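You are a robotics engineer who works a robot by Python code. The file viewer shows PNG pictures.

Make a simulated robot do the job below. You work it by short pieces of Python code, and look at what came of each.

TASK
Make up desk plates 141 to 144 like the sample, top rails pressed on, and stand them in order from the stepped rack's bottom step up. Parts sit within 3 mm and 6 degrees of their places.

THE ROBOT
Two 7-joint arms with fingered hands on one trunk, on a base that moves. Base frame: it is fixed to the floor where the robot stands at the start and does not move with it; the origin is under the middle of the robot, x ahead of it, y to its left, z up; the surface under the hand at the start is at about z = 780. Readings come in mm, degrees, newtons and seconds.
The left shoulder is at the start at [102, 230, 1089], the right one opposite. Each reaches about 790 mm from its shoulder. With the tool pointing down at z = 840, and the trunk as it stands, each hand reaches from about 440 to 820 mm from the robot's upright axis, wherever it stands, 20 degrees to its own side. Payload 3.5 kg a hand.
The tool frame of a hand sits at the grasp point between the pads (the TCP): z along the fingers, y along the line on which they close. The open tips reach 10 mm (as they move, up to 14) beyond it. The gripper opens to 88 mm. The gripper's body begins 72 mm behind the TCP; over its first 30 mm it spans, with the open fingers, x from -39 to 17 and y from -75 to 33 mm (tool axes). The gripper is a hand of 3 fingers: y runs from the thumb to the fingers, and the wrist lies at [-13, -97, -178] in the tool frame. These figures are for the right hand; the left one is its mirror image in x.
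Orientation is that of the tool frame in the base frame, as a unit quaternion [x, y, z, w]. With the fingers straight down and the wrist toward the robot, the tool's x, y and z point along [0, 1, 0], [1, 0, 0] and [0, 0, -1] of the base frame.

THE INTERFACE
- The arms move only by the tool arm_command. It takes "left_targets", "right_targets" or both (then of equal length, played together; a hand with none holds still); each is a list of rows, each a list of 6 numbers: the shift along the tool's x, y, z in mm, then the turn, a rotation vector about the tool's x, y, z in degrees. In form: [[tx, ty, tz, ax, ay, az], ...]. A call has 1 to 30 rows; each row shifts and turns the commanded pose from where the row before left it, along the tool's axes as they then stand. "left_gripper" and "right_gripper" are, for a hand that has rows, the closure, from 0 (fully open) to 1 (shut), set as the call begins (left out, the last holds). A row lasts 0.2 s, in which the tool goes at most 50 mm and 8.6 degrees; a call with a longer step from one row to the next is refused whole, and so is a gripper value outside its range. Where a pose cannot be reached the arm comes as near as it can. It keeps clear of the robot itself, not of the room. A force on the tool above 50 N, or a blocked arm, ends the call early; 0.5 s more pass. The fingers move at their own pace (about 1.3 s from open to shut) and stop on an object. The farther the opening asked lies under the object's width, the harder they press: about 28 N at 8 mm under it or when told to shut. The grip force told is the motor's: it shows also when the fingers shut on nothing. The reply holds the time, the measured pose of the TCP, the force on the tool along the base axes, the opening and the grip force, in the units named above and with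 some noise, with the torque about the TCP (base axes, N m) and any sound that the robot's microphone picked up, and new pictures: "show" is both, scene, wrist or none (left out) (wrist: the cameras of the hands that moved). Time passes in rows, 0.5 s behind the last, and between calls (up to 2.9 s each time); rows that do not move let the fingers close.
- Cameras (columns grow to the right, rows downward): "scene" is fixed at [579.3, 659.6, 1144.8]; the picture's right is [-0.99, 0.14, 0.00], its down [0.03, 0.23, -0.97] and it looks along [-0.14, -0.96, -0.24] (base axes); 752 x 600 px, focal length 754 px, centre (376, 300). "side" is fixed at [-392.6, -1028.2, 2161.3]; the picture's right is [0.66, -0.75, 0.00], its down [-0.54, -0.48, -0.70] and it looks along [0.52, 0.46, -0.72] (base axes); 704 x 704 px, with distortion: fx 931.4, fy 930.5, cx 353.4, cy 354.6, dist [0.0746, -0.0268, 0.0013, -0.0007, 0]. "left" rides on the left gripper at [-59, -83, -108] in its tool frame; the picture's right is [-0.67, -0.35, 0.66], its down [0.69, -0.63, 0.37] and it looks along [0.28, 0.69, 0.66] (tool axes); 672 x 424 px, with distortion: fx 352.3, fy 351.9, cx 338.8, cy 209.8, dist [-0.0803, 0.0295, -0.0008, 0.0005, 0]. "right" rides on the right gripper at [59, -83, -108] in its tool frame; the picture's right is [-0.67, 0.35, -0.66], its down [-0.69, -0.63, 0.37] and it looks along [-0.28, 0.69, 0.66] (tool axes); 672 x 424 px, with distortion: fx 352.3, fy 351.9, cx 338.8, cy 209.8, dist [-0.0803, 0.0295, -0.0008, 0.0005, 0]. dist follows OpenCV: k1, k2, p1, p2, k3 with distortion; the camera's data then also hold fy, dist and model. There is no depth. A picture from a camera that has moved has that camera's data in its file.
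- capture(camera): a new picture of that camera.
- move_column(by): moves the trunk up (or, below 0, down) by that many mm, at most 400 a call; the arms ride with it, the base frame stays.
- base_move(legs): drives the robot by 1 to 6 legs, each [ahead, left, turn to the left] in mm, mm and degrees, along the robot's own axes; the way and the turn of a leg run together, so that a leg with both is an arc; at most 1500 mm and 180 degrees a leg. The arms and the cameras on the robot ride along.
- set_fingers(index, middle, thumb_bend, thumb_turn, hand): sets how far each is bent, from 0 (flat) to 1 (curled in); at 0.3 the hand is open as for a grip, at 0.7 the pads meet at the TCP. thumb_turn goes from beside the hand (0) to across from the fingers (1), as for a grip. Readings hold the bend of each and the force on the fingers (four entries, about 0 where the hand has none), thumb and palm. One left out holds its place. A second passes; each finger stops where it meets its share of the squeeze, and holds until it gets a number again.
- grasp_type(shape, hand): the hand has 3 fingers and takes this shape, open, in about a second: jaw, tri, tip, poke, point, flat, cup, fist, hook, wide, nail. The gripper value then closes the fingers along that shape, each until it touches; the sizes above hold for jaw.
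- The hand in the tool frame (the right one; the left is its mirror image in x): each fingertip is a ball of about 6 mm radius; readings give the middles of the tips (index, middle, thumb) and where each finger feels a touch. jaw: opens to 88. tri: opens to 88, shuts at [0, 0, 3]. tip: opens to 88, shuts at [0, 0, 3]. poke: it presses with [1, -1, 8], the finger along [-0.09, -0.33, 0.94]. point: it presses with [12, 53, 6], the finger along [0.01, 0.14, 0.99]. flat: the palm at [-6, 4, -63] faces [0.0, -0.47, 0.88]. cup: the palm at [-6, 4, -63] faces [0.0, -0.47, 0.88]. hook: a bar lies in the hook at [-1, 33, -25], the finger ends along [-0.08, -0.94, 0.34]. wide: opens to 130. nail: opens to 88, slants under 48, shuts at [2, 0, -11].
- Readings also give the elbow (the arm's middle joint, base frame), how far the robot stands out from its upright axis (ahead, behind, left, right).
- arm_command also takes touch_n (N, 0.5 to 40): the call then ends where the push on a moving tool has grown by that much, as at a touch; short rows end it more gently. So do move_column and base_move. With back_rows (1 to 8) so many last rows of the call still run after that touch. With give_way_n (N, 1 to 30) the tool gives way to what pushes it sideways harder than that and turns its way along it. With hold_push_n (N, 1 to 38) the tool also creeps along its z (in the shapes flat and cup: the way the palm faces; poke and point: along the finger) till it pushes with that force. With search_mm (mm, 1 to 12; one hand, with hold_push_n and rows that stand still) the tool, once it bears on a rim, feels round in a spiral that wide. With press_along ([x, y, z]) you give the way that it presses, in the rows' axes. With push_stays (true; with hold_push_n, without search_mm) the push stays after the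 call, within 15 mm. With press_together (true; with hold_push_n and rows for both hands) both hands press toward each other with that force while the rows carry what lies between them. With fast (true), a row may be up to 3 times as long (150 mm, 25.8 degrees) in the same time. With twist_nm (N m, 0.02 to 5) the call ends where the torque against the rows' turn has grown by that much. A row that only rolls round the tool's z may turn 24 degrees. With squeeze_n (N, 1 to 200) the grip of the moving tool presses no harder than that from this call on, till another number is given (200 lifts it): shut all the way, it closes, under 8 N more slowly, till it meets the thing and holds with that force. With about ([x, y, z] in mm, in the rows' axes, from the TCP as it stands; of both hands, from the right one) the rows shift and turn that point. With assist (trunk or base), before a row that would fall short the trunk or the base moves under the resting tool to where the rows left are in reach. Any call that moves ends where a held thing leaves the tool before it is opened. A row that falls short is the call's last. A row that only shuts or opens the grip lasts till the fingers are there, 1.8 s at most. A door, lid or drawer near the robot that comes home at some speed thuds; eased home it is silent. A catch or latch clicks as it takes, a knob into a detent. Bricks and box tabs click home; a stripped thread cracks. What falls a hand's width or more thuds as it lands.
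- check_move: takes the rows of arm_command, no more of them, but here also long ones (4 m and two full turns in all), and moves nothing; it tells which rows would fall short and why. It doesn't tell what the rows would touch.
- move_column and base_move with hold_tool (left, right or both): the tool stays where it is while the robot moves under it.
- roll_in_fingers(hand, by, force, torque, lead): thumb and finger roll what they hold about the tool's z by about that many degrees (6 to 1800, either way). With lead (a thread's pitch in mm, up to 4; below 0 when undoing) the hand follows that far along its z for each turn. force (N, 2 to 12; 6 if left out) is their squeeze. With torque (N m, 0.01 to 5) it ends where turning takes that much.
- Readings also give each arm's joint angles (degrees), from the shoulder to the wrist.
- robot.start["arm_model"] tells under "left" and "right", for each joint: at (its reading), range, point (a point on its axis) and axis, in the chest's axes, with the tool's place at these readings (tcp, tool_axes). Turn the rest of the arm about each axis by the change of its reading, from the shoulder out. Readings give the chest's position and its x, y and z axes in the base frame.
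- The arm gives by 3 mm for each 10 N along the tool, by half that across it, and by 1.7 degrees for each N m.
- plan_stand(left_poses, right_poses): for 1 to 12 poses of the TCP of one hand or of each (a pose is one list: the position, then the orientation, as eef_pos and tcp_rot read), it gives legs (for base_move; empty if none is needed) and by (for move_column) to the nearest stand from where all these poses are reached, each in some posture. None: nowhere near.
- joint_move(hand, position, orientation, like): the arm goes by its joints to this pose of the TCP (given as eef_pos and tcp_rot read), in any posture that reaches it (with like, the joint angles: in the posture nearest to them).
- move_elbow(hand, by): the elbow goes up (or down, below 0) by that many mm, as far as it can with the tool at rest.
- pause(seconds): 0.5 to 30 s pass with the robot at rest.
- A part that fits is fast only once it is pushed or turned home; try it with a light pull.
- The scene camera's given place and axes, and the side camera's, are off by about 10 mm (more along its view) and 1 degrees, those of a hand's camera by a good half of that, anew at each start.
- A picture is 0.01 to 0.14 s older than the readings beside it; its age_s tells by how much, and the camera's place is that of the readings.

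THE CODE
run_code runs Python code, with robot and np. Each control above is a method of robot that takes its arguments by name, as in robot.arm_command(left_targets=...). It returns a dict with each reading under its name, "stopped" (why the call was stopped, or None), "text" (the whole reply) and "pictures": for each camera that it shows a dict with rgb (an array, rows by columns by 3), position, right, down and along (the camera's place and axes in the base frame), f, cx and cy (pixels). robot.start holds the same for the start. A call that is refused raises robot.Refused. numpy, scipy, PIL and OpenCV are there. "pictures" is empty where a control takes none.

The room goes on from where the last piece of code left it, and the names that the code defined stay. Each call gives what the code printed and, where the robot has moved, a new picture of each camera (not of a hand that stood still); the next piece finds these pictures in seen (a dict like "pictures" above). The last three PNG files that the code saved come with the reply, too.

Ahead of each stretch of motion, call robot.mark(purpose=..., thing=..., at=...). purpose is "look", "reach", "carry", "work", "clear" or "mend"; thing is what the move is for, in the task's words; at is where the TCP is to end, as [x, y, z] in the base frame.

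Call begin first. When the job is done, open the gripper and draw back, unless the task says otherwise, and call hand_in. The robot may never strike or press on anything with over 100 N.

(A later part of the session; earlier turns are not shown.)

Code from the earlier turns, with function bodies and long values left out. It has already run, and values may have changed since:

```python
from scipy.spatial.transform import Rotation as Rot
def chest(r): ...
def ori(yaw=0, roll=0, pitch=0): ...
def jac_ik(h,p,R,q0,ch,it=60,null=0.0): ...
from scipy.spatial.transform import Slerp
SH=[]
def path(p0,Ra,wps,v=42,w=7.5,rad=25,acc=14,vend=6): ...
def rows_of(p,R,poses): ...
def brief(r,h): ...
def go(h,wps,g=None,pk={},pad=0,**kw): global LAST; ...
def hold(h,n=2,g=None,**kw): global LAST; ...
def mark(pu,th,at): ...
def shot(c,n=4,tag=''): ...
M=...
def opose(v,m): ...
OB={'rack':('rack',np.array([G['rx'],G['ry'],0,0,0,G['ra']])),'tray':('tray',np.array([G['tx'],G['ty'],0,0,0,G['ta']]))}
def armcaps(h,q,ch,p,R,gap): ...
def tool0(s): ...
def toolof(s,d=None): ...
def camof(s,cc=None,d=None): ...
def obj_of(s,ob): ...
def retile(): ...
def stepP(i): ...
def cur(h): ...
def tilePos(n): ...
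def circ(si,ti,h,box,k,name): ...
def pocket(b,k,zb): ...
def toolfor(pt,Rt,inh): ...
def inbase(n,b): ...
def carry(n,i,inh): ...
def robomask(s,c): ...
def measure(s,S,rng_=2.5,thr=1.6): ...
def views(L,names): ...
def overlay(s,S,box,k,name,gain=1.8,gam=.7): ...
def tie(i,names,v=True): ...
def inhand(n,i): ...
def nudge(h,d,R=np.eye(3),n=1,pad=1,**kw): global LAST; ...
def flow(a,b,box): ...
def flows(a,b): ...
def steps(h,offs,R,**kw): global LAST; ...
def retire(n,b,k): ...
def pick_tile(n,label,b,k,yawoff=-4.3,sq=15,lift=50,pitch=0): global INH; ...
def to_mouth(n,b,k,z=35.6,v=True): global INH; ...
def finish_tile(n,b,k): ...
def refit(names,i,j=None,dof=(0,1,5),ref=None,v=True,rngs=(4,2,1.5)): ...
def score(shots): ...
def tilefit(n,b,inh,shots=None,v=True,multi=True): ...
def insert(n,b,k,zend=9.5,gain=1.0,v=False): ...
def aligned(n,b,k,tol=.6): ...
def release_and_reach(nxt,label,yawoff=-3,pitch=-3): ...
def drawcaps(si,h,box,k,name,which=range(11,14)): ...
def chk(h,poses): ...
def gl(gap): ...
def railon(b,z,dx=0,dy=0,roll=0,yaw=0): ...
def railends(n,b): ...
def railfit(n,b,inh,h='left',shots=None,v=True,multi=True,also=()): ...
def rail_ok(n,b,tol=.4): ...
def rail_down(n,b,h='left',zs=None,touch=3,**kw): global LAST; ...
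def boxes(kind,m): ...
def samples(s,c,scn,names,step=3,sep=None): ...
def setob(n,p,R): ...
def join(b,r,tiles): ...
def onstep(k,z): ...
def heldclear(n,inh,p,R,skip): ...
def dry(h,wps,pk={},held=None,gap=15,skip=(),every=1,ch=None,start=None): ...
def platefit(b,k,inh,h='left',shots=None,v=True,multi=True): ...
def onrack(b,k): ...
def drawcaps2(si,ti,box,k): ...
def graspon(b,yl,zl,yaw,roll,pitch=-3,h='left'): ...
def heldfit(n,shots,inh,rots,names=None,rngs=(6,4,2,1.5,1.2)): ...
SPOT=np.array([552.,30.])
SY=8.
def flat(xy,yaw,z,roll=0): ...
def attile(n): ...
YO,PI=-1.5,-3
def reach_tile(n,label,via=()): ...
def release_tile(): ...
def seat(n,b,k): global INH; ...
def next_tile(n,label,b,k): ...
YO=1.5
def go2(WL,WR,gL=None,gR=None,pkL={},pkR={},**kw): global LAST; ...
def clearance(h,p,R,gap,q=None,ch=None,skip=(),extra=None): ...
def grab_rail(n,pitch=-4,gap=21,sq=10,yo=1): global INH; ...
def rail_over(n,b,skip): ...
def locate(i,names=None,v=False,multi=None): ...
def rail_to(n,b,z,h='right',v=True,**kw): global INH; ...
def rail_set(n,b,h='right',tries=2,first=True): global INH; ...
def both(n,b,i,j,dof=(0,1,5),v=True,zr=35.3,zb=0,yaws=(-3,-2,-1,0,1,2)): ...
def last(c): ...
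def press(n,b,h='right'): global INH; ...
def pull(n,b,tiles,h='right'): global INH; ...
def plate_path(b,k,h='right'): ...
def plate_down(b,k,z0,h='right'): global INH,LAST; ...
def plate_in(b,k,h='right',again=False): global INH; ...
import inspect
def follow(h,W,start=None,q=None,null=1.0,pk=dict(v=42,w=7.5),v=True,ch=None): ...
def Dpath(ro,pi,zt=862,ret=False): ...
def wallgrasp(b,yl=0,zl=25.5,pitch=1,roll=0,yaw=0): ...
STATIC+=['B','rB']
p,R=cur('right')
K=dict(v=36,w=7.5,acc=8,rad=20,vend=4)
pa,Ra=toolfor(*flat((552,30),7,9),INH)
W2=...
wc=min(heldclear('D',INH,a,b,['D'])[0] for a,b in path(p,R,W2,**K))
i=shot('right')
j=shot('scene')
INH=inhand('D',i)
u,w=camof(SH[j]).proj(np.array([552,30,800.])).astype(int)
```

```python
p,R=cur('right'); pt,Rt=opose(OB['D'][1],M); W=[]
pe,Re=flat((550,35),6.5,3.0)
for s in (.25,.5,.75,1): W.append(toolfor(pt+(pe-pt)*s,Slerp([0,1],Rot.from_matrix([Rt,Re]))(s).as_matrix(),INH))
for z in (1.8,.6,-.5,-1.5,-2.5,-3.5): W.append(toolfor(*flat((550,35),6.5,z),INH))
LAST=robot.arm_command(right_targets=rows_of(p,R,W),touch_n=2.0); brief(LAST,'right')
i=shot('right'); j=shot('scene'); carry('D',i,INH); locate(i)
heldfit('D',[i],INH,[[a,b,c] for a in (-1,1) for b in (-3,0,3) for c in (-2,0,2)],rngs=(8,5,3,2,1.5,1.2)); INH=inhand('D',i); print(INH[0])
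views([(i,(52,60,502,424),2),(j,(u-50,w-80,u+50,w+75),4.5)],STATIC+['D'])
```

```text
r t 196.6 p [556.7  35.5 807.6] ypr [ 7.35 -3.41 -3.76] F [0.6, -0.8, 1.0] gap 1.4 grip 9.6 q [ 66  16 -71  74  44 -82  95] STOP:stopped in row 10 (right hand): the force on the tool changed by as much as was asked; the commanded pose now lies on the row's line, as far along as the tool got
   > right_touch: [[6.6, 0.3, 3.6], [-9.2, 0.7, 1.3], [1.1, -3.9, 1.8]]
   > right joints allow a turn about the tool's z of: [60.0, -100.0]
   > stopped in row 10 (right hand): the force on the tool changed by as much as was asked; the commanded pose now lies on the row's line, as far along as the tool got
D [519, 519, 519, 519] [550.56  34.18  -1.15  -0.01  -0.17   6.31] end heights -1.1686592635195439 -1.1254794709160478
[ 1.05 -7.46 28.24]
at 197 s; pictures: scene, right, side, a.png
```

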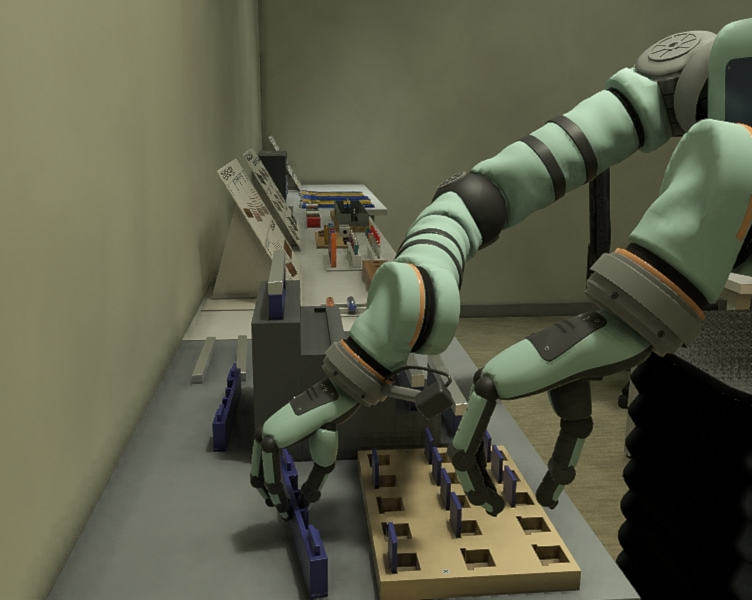

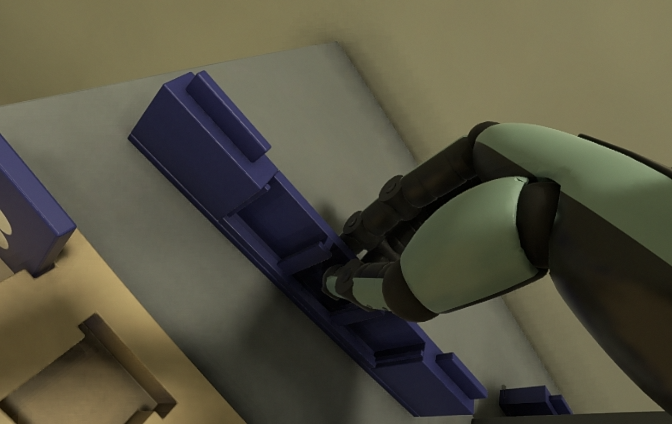

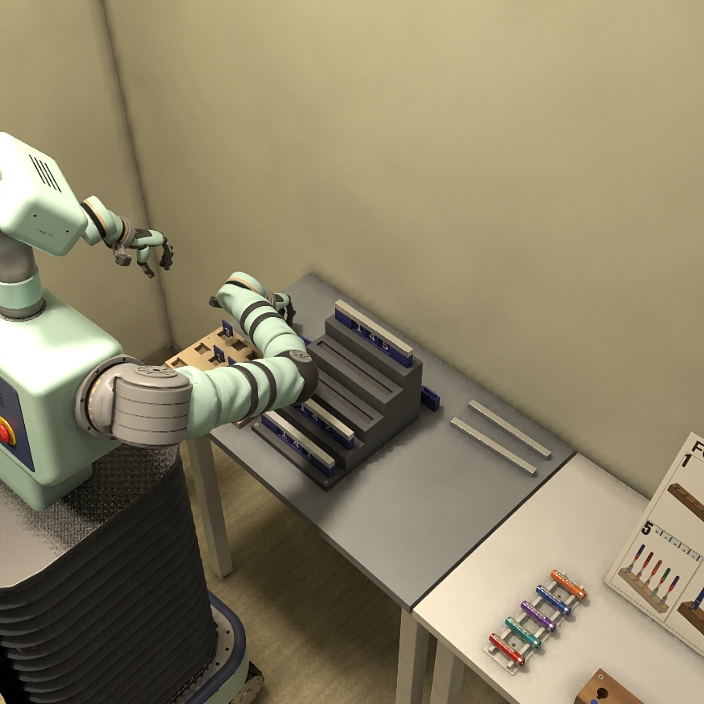

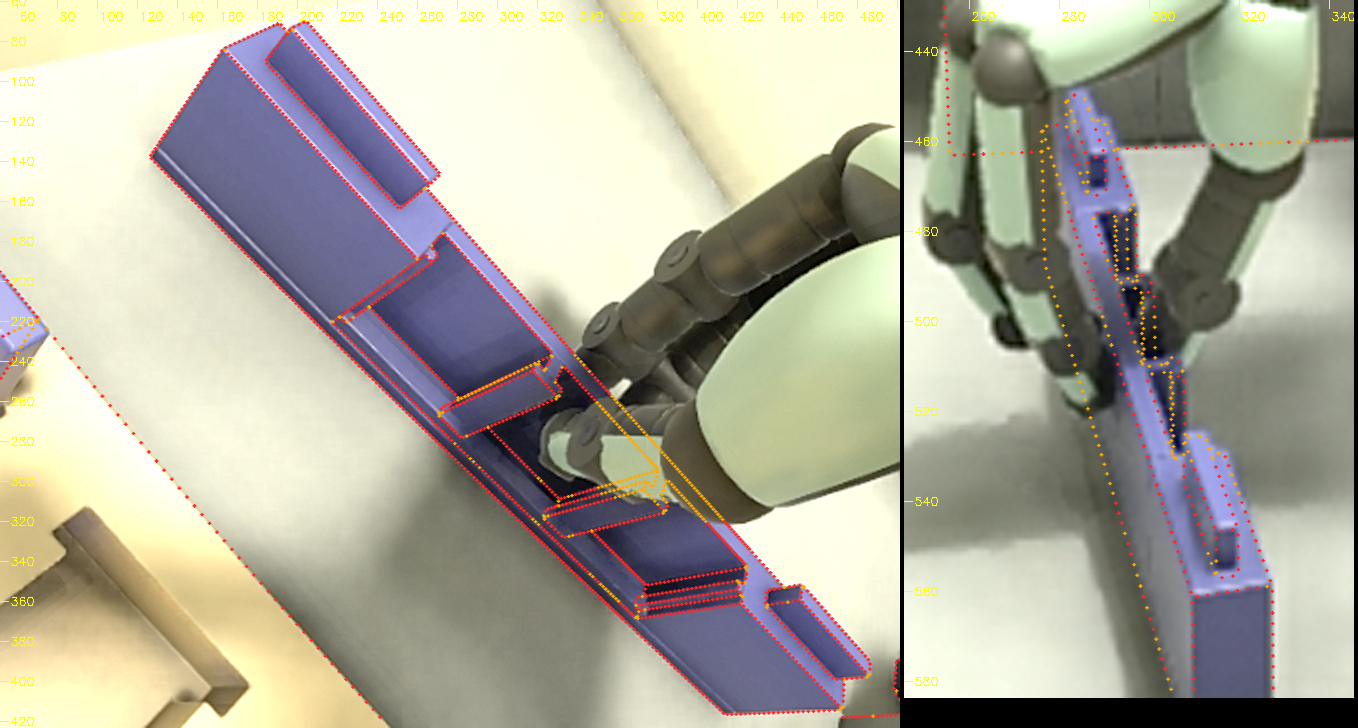

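```python
OB['D'][1][2:5]=0
def go2d(WL,WR,dL=0,dR=0,gL=None,gR=None,pkL={},pkR={},test=False,**kw):
    global LAST
    rs={}; Ps={}
    for h,W,pk,d in (('left',WL,pkL,dL),('right',WR,pkR,dR)):
        p,R=cur(h); Ps[h]=[(p,R)]*d+path(p,R,[(np.array(a,float),b) for a,b in W],**pk); rs[h]=rows_of(p,R,Ps[h])
    n=max(map(len,rs.values()))
    for h in rs: rs[h]+=[[0.]*6]*(n-len(rs[h])); Ps[h]+=[Ps[h][-1]]*(n-len(Ps[h]))
    if test:
        q={h:LAST[h+'_joint angles'] for h in rs}; ch=chest(LAST); out=[]
        for k in range(n):
            X={}
            for h in rs:
                q[h],e=jac_ik(h,*Ps[h][k],q[h],ch,it=30); C=armcaps(h,q[h],ch,*Ps[h][k],25)
                X[h]=(np.vstack([np.linspace(a,b,8) for a,b,r in C]),np.repeat([c[2] for c in C],8))
            out.append(int((np.linalg.norm(X['left'][0][:,None]-X['right'][0],axis=-1)-X['left'][1][:,None]-X['right'][1]).min()))
        print('arm-arm',out); return
    for i in range(0,n,30):
        a={h+'_targets':rs[h][i:i+30] for h in rs}
        if i==0:
            if gL is not None: a['left_gripper']=float(gL)
            if gR is not None: a['right_gripper']=float(gR)
        LAST=robot.arm_command(**a,**kw)
        if LAST['stopped']: break
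    brief(LAST,'left'); brief(LAST,'right')
p,R=cur('right'); rp=opose(OB['r2'][1],M)[0]; Rr2=ori(OB['r2'][1][5]+1,0,-2)
WR=[(p+[0,0,50],R),([470,-10,925],ori(4,0,-2)),([440,-200,950],ori(2,0,-2)),([470,-390,925],Rr2),(rp+[-15,0,70],Rr2),(rp+[0,0,40],Rr2)]
KR=dict(v=42,acc=10,rad=22,vend=5)
dry('right',WR,KR,gap=24,skip=['D']); print(chk('right',WR+[(rp+[0,0,12],Rr2)]))
t=tilePos('t01'); Rg=ori(OB['tray'][1][5]+YO,0,PI); WL=[(t+[8,0,45],Rg),(t+[0,0,22],Rg)]; KL=dict(v=36,acc=11,rad=16,vend=5)
dry('left',WL,KL,gap=20); go2d(WL,WR,dL=8,pkL=KL,pkR=KR,test=True)
```

```text
rows 22 arm (18.9, 'r2', 8, 21) held (1000000000.0,) end q [ 45  59 -42  55  87 -43   8] 0.1
every row is in reach
every row is in reach
rows 12 arm (16.0, 't01', 8, 11) held (1000000000.0,) end q [  58   22  -79  120   61 -131  144] 0.0
every row is in reach
arm-arm [127, 122, 121, 112, 110, 128, 165, 204, 234, 255, 267, 277, 288, 300, 297, 274, 250, 237, 238, 239, 238, 238]
at 197 s; pictures: scene, side
```

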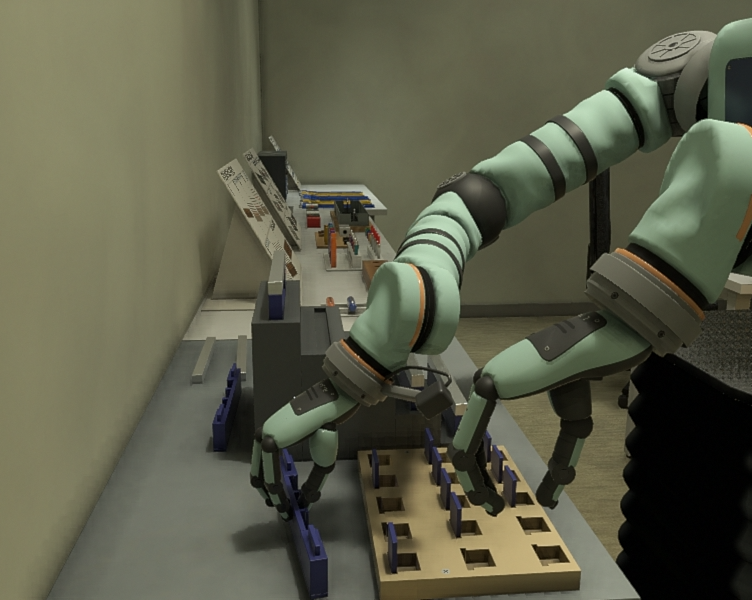

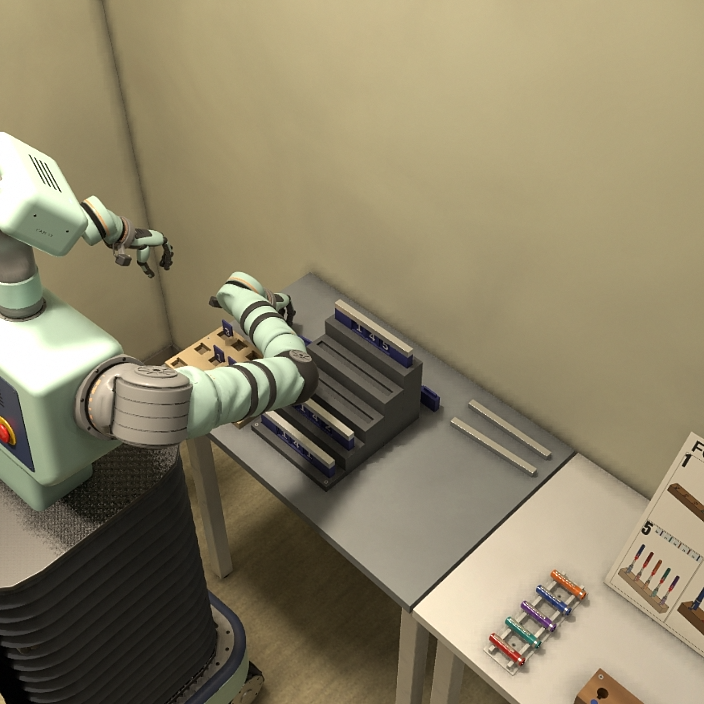

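```python
mark('clear','base for plate 143',p+[0,0,50])
hold('right',1,g=gl(20))
mark('reach','digit tile 1 for plate 143',t+[0,0,-1])
p,R=cur('right'); WR[0]=(p+[0,0,50],R)
go2d(WL,WR,dL=8,pkL=KL,pkR=KR)
STATIC.append('D')
ok=attile('t01'); print(ok)
i=last('left'); j=shot('scene'); refit(['D'],i,j)
views([(i,(0,0,672,424),1.5),(j,(u-50,w-80,u+50,w+75),4)],STATIC)
```

```text
r t 198.0 p [556.7  35.5 807.4] ypr [ 7.35 -3.41 -3.76] F [0.2, 0.1, -0.6] gap 20.7 grip 0.1 q [ 66  16 -71  74  44 -82  95] 
   > left_mean force: [-0.13, 0.06, -0.09]
   > right_mean force: [-0.08, 0.02, 0.09]
   > right joints allow a turn about the tool's z of: [60.0, -100.0]
l t 203.3 p [352.4 -18.2 845.5] ypr [-1.94  0.05 -2.92] F [-0.1, 0.3, 0.9] gap 19.7 grip 0.0 q [  57   22  -79  121   61 -132  144] 
   > left joints allow a turn about the tool's z of: [90.0, -10.0]
   > right joints allow a turn about the tool's z of: [100.0, -30.0]
r t 203.3 p [ 607.7 -474.4  819.4] ypr [ 1.14  0.3  -1.95] F [0.0, 0.6, 0.2] gap 21.0 grip 0.0 q [ 44  60 -41  58  85 -44  11] 
   > left joints allow a turn about the tool's z of: [90.0, -10.0]
   > right joints allow a turn about the tool's z of: [100.0, -30.0]
t01 moved by [0.13 0.3 ] hand at [-1.3  -3.52 22.13]
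True
D [549.89  35.33   0.     0.     0.     5.93]
at 203 s; pictures: scene, right, left, side, b.png, a.png
```

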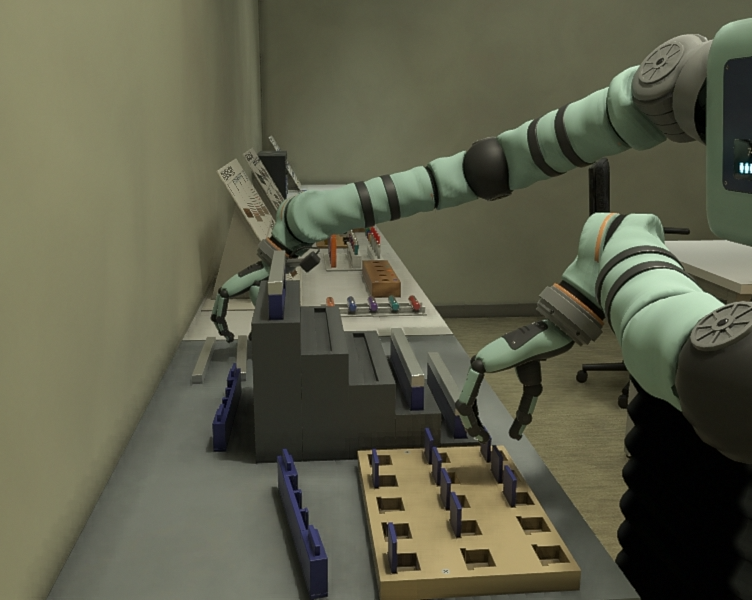

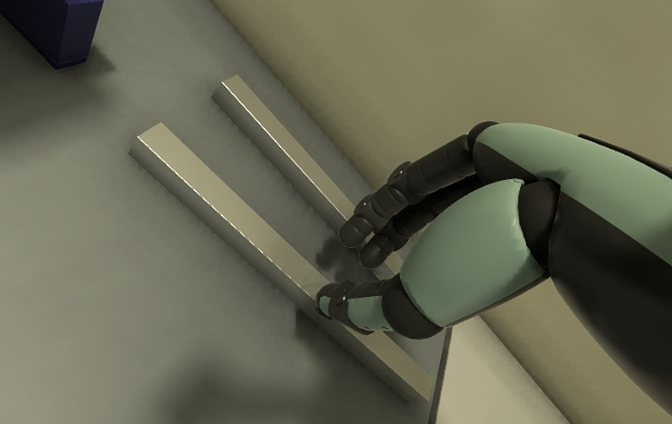

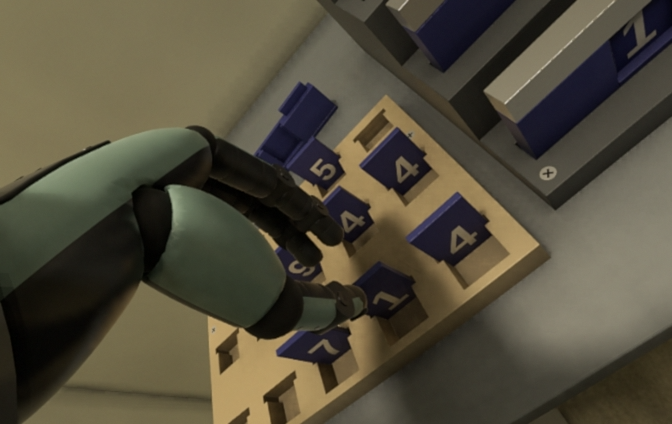

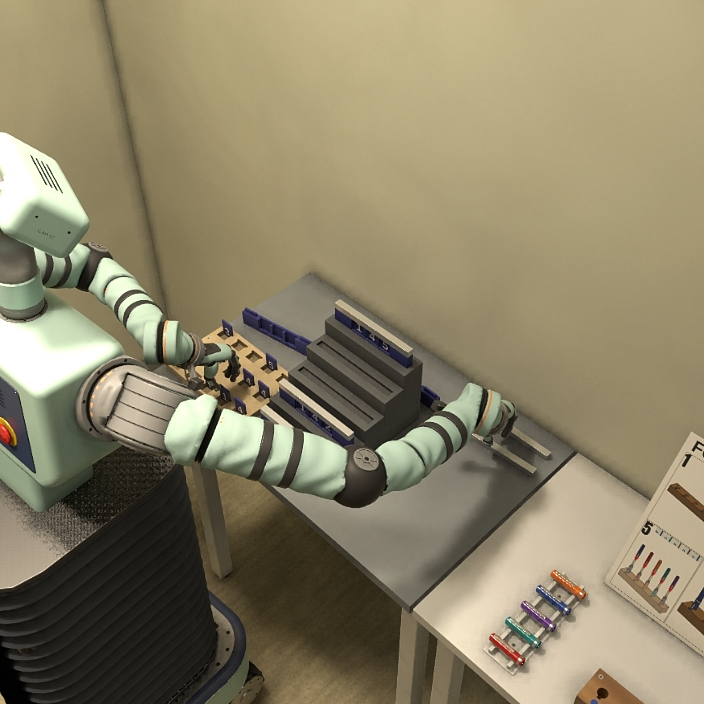

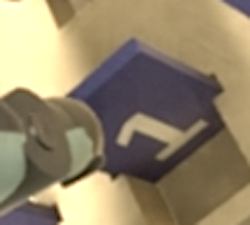

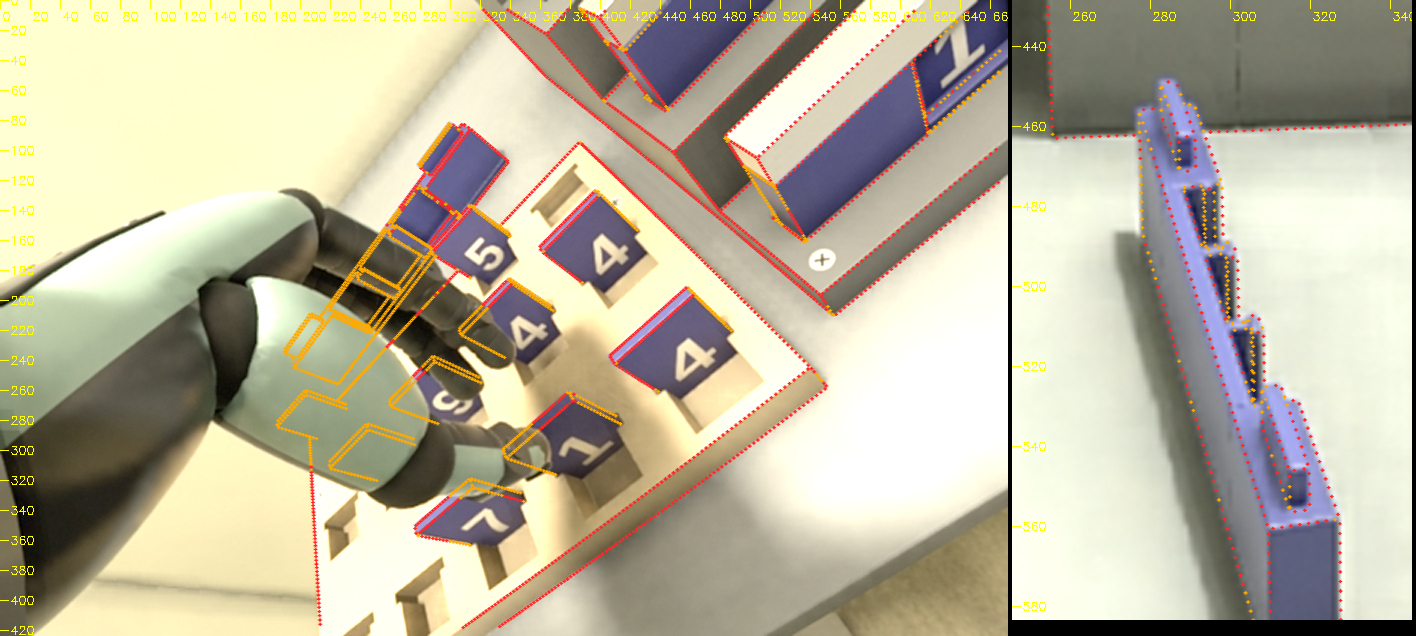

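```python
r=pick_tile('t01','digit tile 1 for plate 143','D',1,yawoff=YO,sq=8,pitch=PI); print(r)
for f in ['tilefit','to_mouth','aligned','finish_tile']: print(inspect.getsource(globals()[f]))
```

```text
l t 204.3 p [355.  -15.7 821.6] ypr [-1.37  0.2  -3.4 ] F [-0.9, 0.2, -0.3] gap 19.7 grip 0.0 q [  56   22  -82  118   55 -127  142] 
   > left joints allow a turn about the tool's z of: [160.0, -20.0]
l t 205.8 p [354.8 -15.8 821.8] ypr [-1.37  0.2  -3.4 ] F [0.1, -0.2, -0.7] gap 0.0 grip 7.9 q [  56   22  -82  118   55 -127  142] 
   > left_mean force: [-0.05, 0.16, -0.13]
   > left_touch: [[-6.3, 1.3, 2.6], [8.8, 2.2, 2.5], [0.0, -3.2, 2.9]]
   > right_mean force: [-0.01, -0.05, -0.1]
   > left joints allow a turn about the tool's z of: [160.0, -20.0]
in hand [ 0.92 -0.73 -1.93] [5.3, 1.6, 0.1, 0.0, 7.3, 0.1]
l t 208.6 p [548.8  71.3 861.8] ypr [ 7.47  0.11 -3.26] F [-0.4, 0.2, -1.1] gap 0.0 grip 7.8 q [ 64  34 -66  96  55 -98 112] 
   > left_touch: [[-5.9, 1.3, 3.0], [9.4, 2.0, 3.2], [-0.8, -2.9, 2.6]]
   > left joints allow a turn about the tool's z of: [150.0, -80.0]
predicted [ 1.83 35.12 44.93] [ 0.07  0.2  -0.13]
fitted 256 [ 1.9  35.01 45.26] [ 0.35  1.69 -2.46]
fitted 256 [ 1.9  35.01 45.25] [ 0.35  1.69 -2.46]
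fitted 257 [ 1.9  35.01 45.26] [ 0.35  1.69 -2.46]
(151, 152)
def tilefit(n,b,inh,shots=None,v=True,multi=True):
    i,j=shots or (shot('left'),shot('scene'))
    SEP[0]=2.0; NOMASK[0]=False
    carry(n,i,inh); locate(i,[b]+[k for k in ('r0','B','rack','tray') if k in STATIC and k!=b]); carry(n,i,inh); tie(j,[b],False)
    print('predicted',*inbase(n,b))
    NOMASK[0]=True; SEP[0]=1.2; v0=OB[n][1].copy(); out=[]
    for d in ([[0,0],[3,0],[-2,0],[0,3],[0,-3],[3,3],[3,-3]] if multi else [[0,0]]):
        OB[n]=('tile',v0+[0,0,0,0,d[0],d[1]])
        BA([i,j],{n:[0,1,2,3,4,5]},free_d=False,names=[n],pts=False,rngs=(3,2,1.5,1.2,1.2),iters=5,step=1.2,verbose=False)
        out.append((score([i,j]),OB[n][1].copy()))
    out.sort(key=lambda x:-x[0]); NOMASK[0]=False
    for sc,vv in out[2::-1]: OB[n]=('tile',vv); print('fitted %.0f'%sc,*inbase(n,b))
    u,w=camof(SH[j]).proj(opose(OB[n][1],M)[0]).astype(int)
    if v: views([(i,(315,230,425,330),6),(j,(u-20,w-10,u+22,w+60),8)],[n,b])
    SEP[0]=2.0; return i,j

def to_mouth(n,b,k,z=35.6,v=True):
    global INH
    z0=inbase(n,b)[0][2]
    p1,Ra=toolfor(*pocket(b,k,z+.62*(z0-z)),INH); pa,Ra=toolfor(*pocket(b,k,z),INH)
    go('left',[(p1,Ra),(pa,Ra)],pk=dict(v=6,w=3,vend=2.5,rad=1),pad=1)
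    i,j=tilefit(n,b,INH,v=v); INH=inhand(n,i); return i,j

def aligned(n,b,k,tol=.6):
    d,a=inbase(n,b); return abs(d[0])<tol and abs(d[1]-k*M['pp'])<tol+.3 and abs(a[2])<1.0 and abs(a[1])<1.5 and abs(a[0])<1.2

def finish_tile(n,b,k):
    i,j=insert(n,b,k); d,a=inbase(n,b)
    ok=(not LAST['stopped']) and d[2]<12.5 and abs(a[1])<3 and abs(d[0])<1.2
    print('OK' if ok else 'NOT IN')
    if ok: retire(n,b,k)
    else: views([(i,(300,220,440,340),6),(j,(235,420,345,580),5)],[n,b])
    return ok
at 209 s; pictures: scene, left, side, a.png
```

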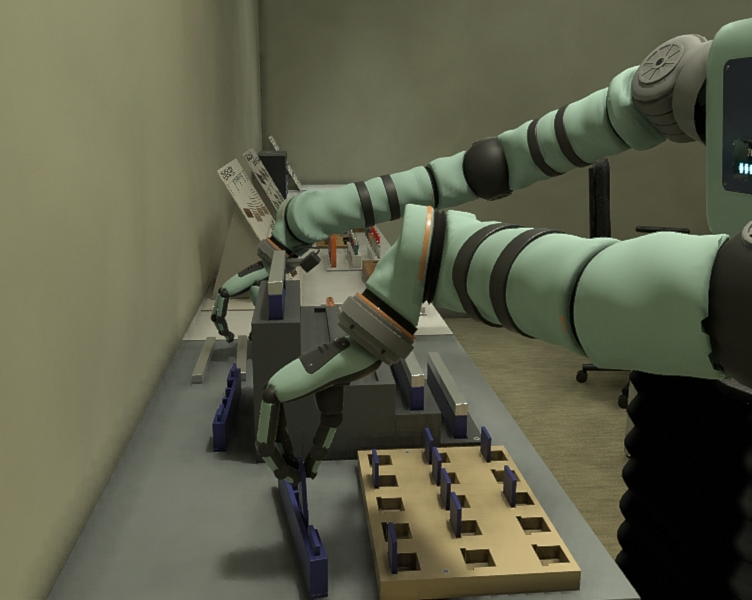

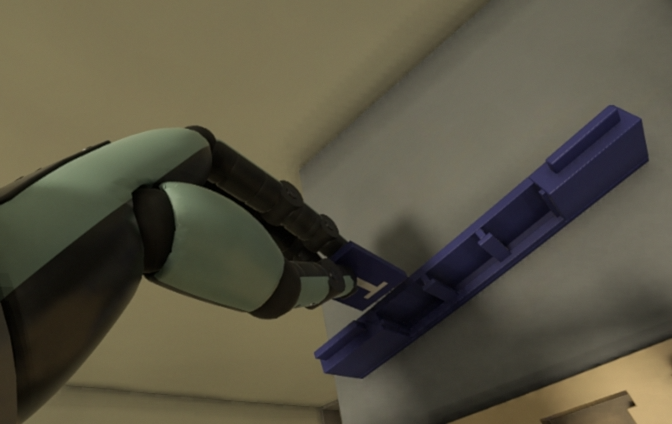

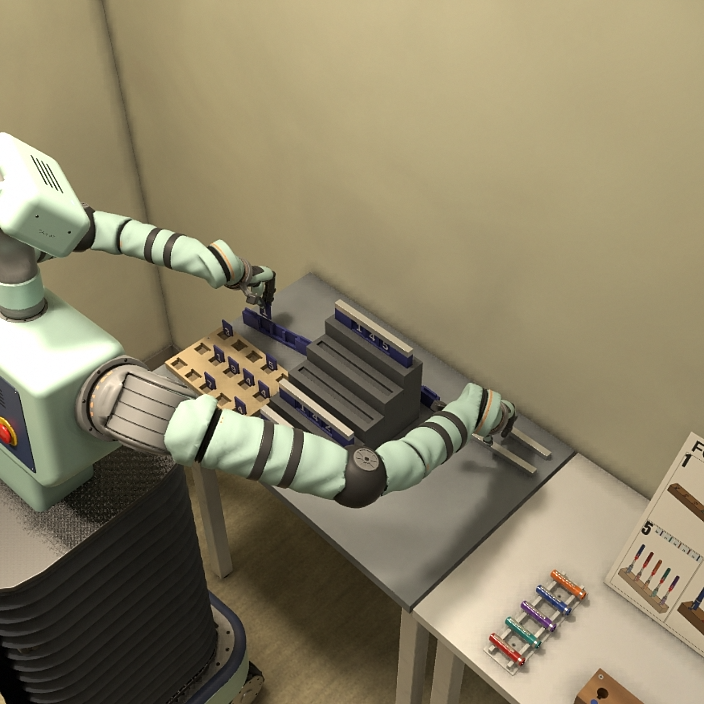

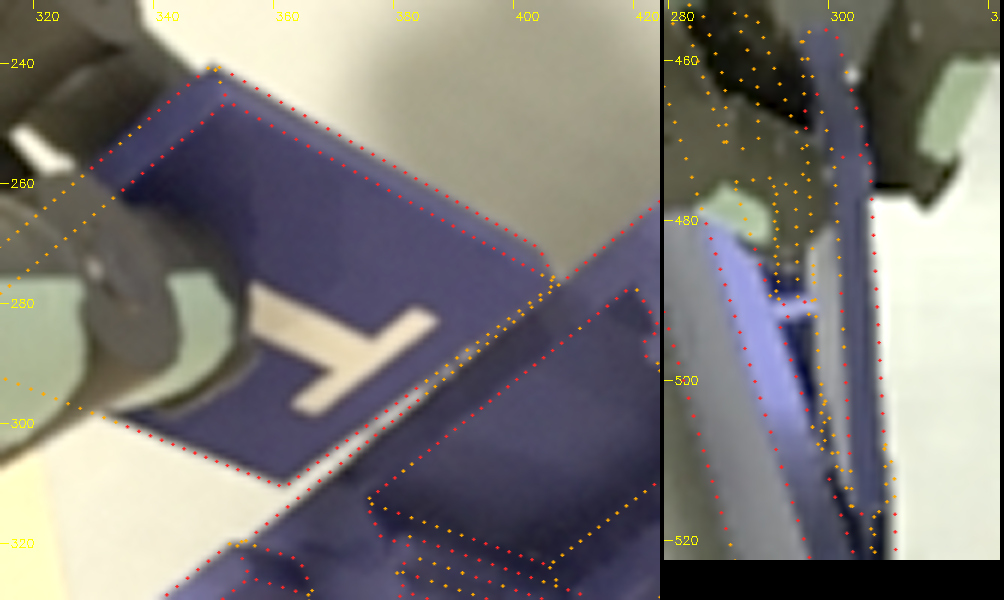

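```python
i,j=r; refit(['D'],i,j); i,j=tilefit('t01','D',INH,shots=(i,j),v=False); INH=inhand('t01',i)
ok=seat('t01','D',1); print(ok)
```

```text
D [550.01  35.08   0.     0.     0.     6.  ]
predicted [ 1.79 35.07 45.42] [ 0.28  1.63 -2.52]
fitted 258 [ 1.87 35.12 45.29] [ 0.27  1.68 -2.46]
fitted 258 [ 1.87 35.12 45.29] [ 0.27  1.68 -2.46]
fitted 258 [ 1.87 35.12 45.29] [ 0.27  1.68 -2.46]
l t 209.6 p [546.8  70.8 852.4] ypr [10.22 -0.27 -4.86] F [0.4, 0.2, -0.4] gap 0.0 grip 8.3 q [ 63  33 -68  96  53 -99 117] 
   > left_touch: [[-6.8, 1.2, 2.7], [8.8, 1.6, 3.7], [-0.9, -2.9, 2.9]]
   > left joints allow a turn about the tool's z of: [70.0, -70.0]
predicted [-0.6  35.04 35.25] [-0.05 -0.11  0.28]
fitted 315 [-0.86 34.87 34.94] [-0.35  0.59  0.05]
fitted 315 [-0.86 34.87 34.94] [-0.35  0.59  0.05]
fitted 315 [-0.86 34.87 34.94] [-0.35  0.59  0.05]
l t 210.2 p [546.3  68.5 851.7] ypr [10.16  0.16 -5.55] F [-0.3, -0.5, -0.7] gap 0.0 grip 7.8 q [  63   33  -68   96   52 -100  117] 
   > left_touch: [[-5.8, 1.4, 2.5], [10.1, 1.5, 3.3], [-1.6, -3.6, 2.6]]
   > left joints allow a turn about the tool's z of: [70.0, -70.0]
predicted [-0.37 33.97 34.64] [0.05 0.03 0.05]
fitted 311 [-0.37 33.82 34.63] [-0.28  0.17 -0.56]
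fitted 311 [-0.37 33.82 34.63] [-0.28  0.17 -0.56]
fitted 311 [-0.37 33.82 34.63] [-0.28  0.17 -0.56]
l t 213.1 p [546.4  69.9 826.9] ypr [10.16  0.16 -5.55] F [-0.4, -0.2, 0.0] gap 0.0 grip 8.1 q [ 61  31 -70  92  48 -96 116] 
   > left_touch: [[-6.2, 0.9, 3.1], [10.0, 1.2, 3.0], [-1.1, -3.4, 3.0]]
   > left joints allow a turn about the tool's z of: [60.0, -80.0]
predicted [ 0.81 34.01  9.15] [-0.33 -0.09 -0.58]
fitted 128 [ 1.7  34.79 10.  ] [ 1.15 -1.93 -0.41]
NOT IN
False
at 213 s; pictures: scene, left, side, a.png
```

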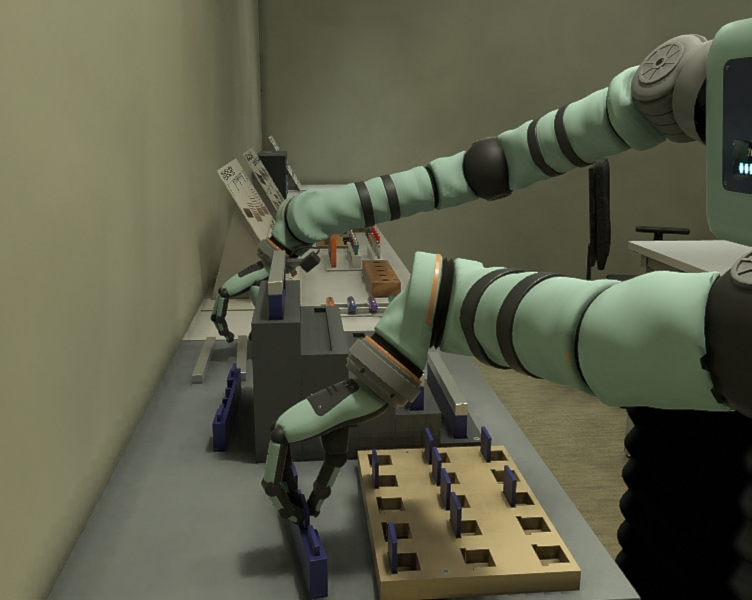

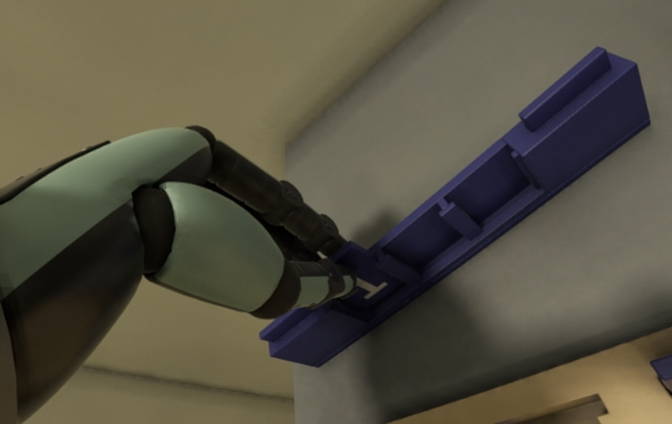

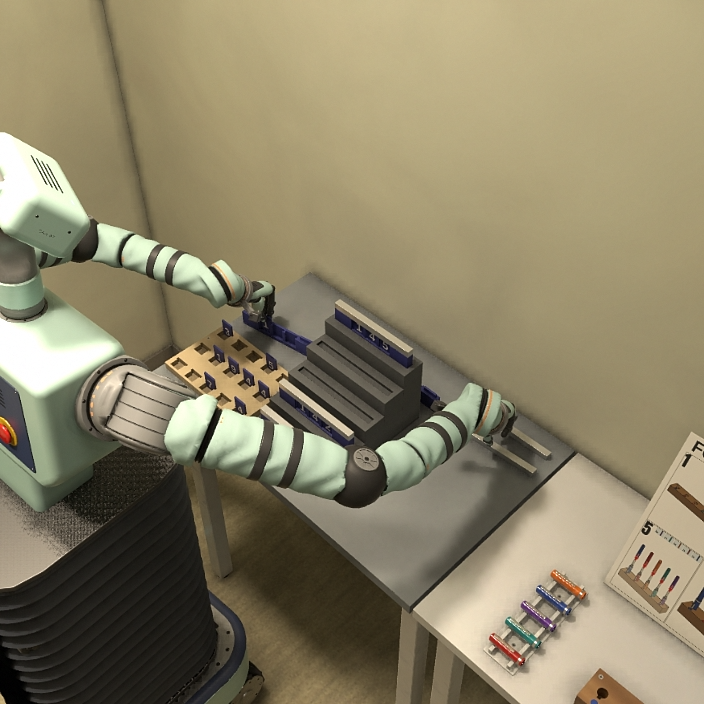

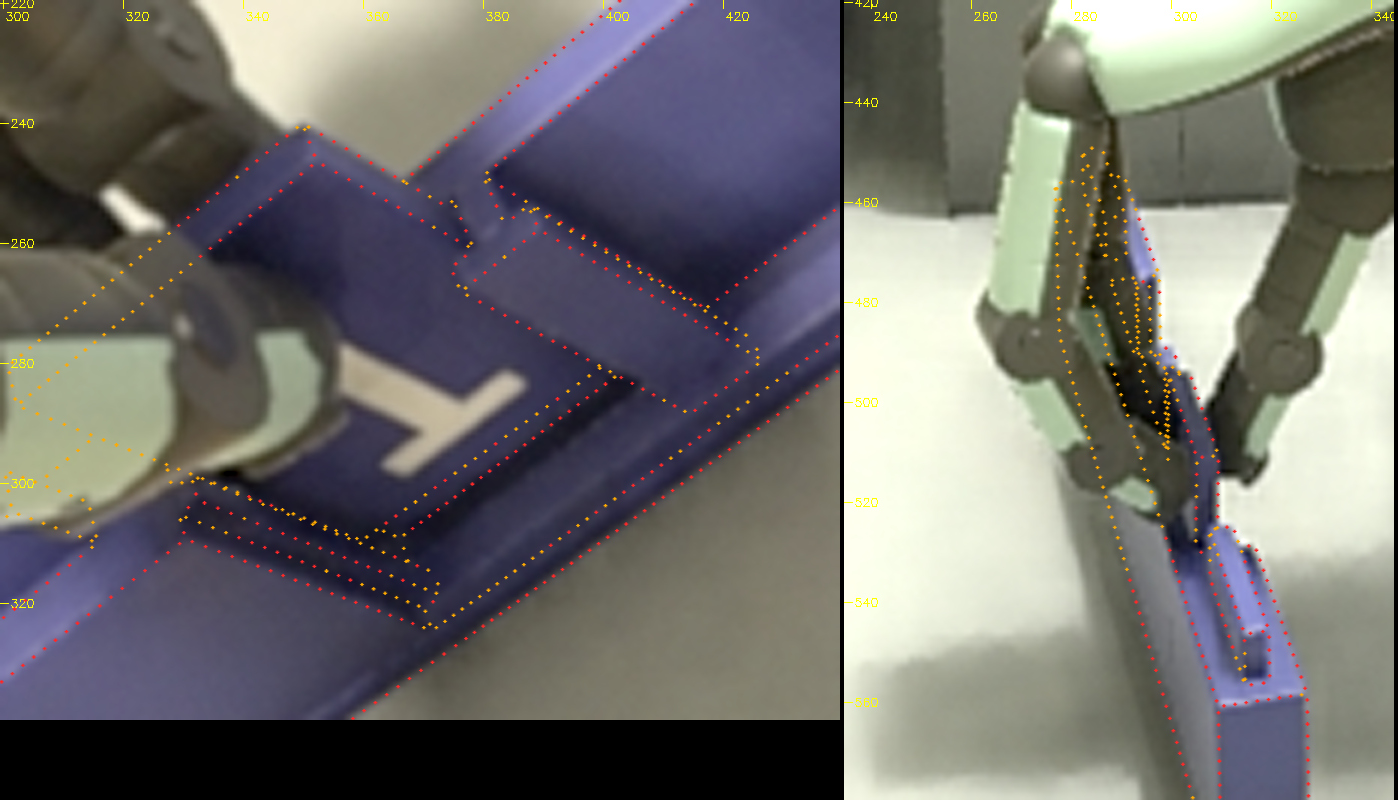

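```python
retire('t01','D',1)
t=tilePos('t00'); Rg=ori(OB['tray'][1][5]+YO,0,PI); p,R=cur('left')
print(chk('left',[(p+[0,0,34],R),(t+[8,0,45],Rg),(t+[0,0,22],Rg),(t,Rg),(t+[0,0,52],Rg)]))
print(clearance('left',t,Rg,20,skip=['t00']))
```

```text
every row is in reach
([(16.3, 'tray', 8), (21.6, 't10', 1), (29.0, 't11', 5)], array([  52,   12,  -77,  110,   53, -129,  137]), 0.0)
at 213 s; pictures: scene, side
```

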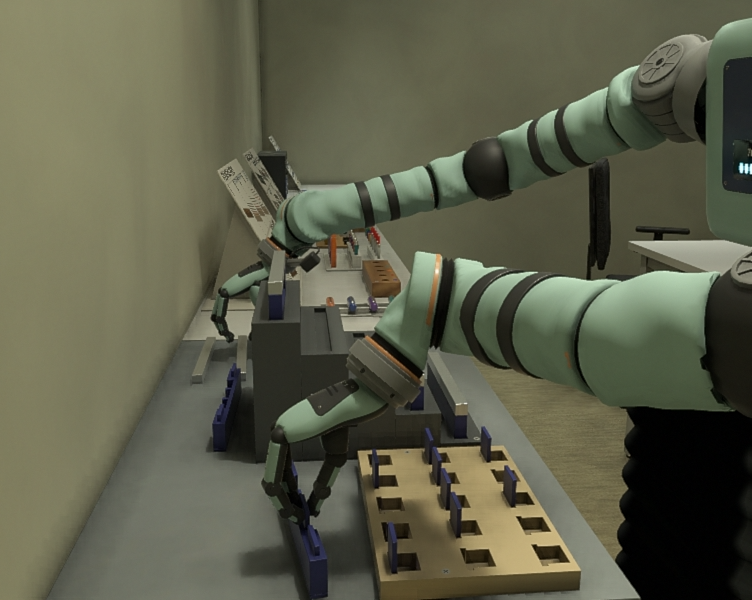

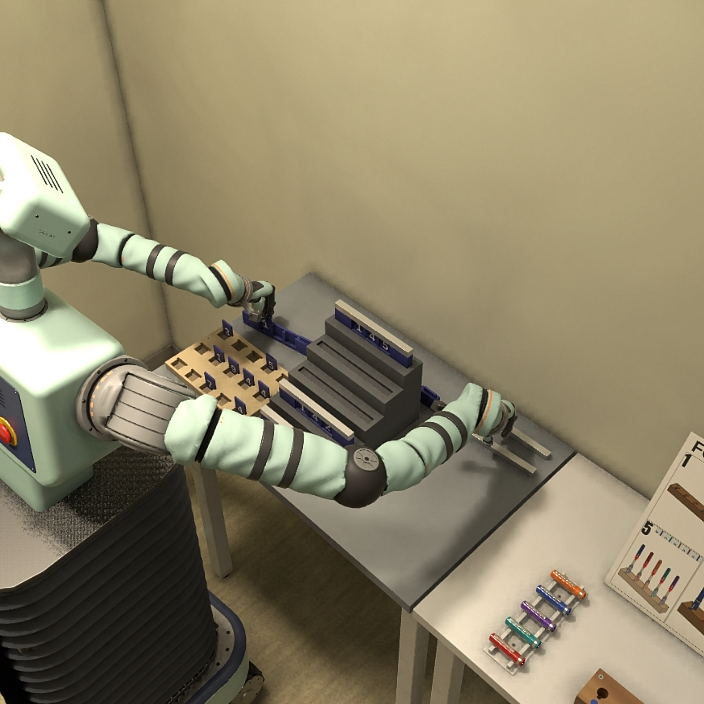

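```python
ok=next_tile('t00','digit tile 4 for plate 143','D',0); print(ok)
```

```text
l t 214.9 p [547.5  69.1 828.3] ypr [10.16  0.16 -5.55] F [0.0, 0.8, 0.4] gap 20.7 grip 0.1 q [ 61  31 -70  93  48 -96 116] 
   > left joints allow a turn about the tool's z of: [60.0, -80.0]
l t 217.3 p [348.8 -61.9 846.4] ypr [-1.63 -0.2  -2.84] F [0.2, 0.0, 0.0] gap 20.5 grip 0.1 q [  56   13  -76  114   61 -135  143] 
   > left joints allow a turn about the tool's z of: [90.0, -20.0]
t00 moved by [0.03 0.35] hand at [-1.87 -1.23 22.57]
l t 218.2 p [351.8 -61.2 822.8] ypr [-1.79 -0.19 -3.32] F [-0.5, -0.4, 0.0] gap 20.5 grip 0.0 q [  56   13  -80  111   56 -129  142] 
   > left joints allow a turn about the tool's z of: [120.0, -30.0]
l t 219.5 p [352.2 -61.1 823.1] ypr [-1.79 -0.19 -3.32] F [-0.1, -0.2, 0.3] gap 0.1 grip 8.3 q [  56   14  -80  111   56 -129  142] 
   > left_mean force: [-0.04, -0.09, 0.1]
   > left_touch: [[-5.2, 0.9, 3.5], [9.2, 1.4, 3.2], [0.4, -2.3, 3.6]]
   > right_mean force: [0.0, -0.01, -0.08]
   > left joints allow a turn about the tool's z of: [120.0, -30.0]
in hand [ 1.28 -0.24 -0.53] [1.6, 0.9, 0.0, 0.0, 2.4, 0.1]
weak grip
False
at 220 s; pictures: scene, left, side, b.png
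```

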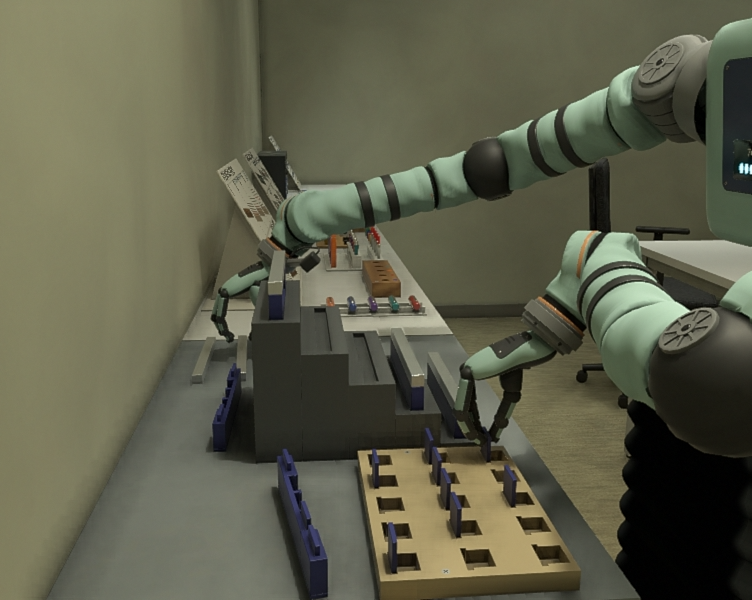

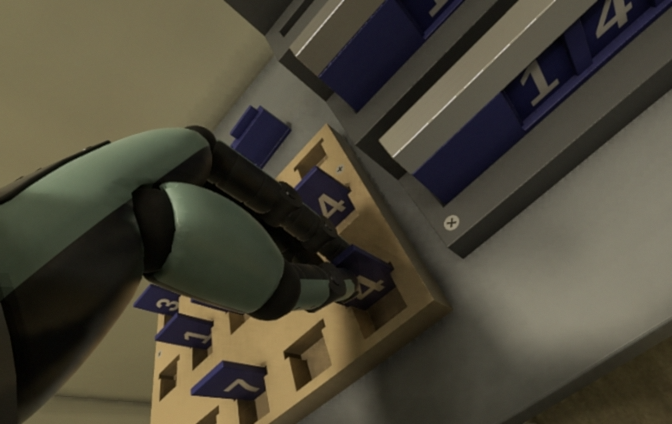

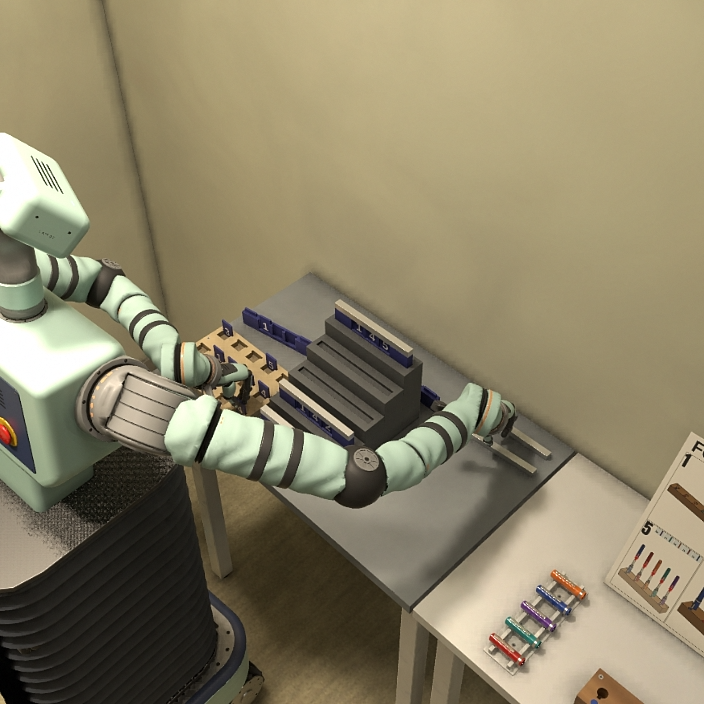

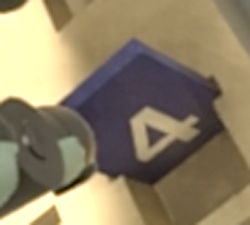

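```python
r=robot.capture(camera='left'); print({k:r[k] for k in r if k.startswith('left') and ('force' in k or 'tips' in k or 'gap' in k)}, r.get('clock'))
print(r['text'][:600])
```

```text
{} None
taken
at 220 s; pictures: none, as the robot has not moved
```

```python
def carry_tile(n,label,b,k,lift=50):
    global INH
    p,R=cur('left'); pa,Ra=toolfor(*pocket(b,k,45),INH)
    mark('carry',label,pa-[0,0,36])
    top=max(p[2]+lift,pa[2]+14)
    go('left',[(p+[0,0,26],R),([p[0],p[1],top+2],R),([pa[0],pa[1],top+2],Ra),(pa,Ra)],pk=dict(v=32,acc=9,rad=11,vend=4),pad=1)
    i,j=tilefit(n,b,INH); INH=inhand(n,i); return i,j
p,R=cur('left'); pa,Ra=toolfor(*pocket('D',0,45),INH); top=max(p[2]+50,pa[2]+14)
dry('left',[(p+[0,0,26],R),([p[0],p[1],top+2],R),([pa[0],pa[1],top+2],Ra),(pa,Ra)],dict(v=32,acc=9,rad=11,vend=4),'t00',gap=3,skip=['t00'])
r=carry_tile('t00','digit tile 4 for plate 143','D',0); print(LAST['left_finger forces'])
```

```text
rows 13 arm (24.6, 'tray', 8, 0) held (15.3, 't01', 10) end q [ 65  27 -66  90  55 -99 112] 0.0
every row is in reach
l t 222.5 p [552.3  35.2 863.2] ypr [ 7.8   0.34 -3.35] F [0.2, 0.8, -0.9] gap 0.1 grip 7.9 q [  64   27  -64   91   54 -101  112] 
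   > left_touch: [[-4.4, 3.1, 2.7], [8.6, 1.4, 4.2], [-0.3, -1.2, 2.7]]
   > left joints allow a turn about the tool's z of: [140.0, -70.0]
predicted [ 0.85  0.97 44.84] [ 0.47 -0.24  0.37]
fitted 232 [ 2.81  0.27 44.07] [-0.88 -0.96  9.48]
fitted 272 [ 2.74  0.27 44.26] [-0.93 -0.69  9.37]
fitted 274 [ 2.75  0.28 44.24] [-0.94 -0.67  9.39]
[5.1, 4.1, 0.1, 0.1, 9.1, 0.0]
at 223 s; pictures: scene, left, side, a.png
```

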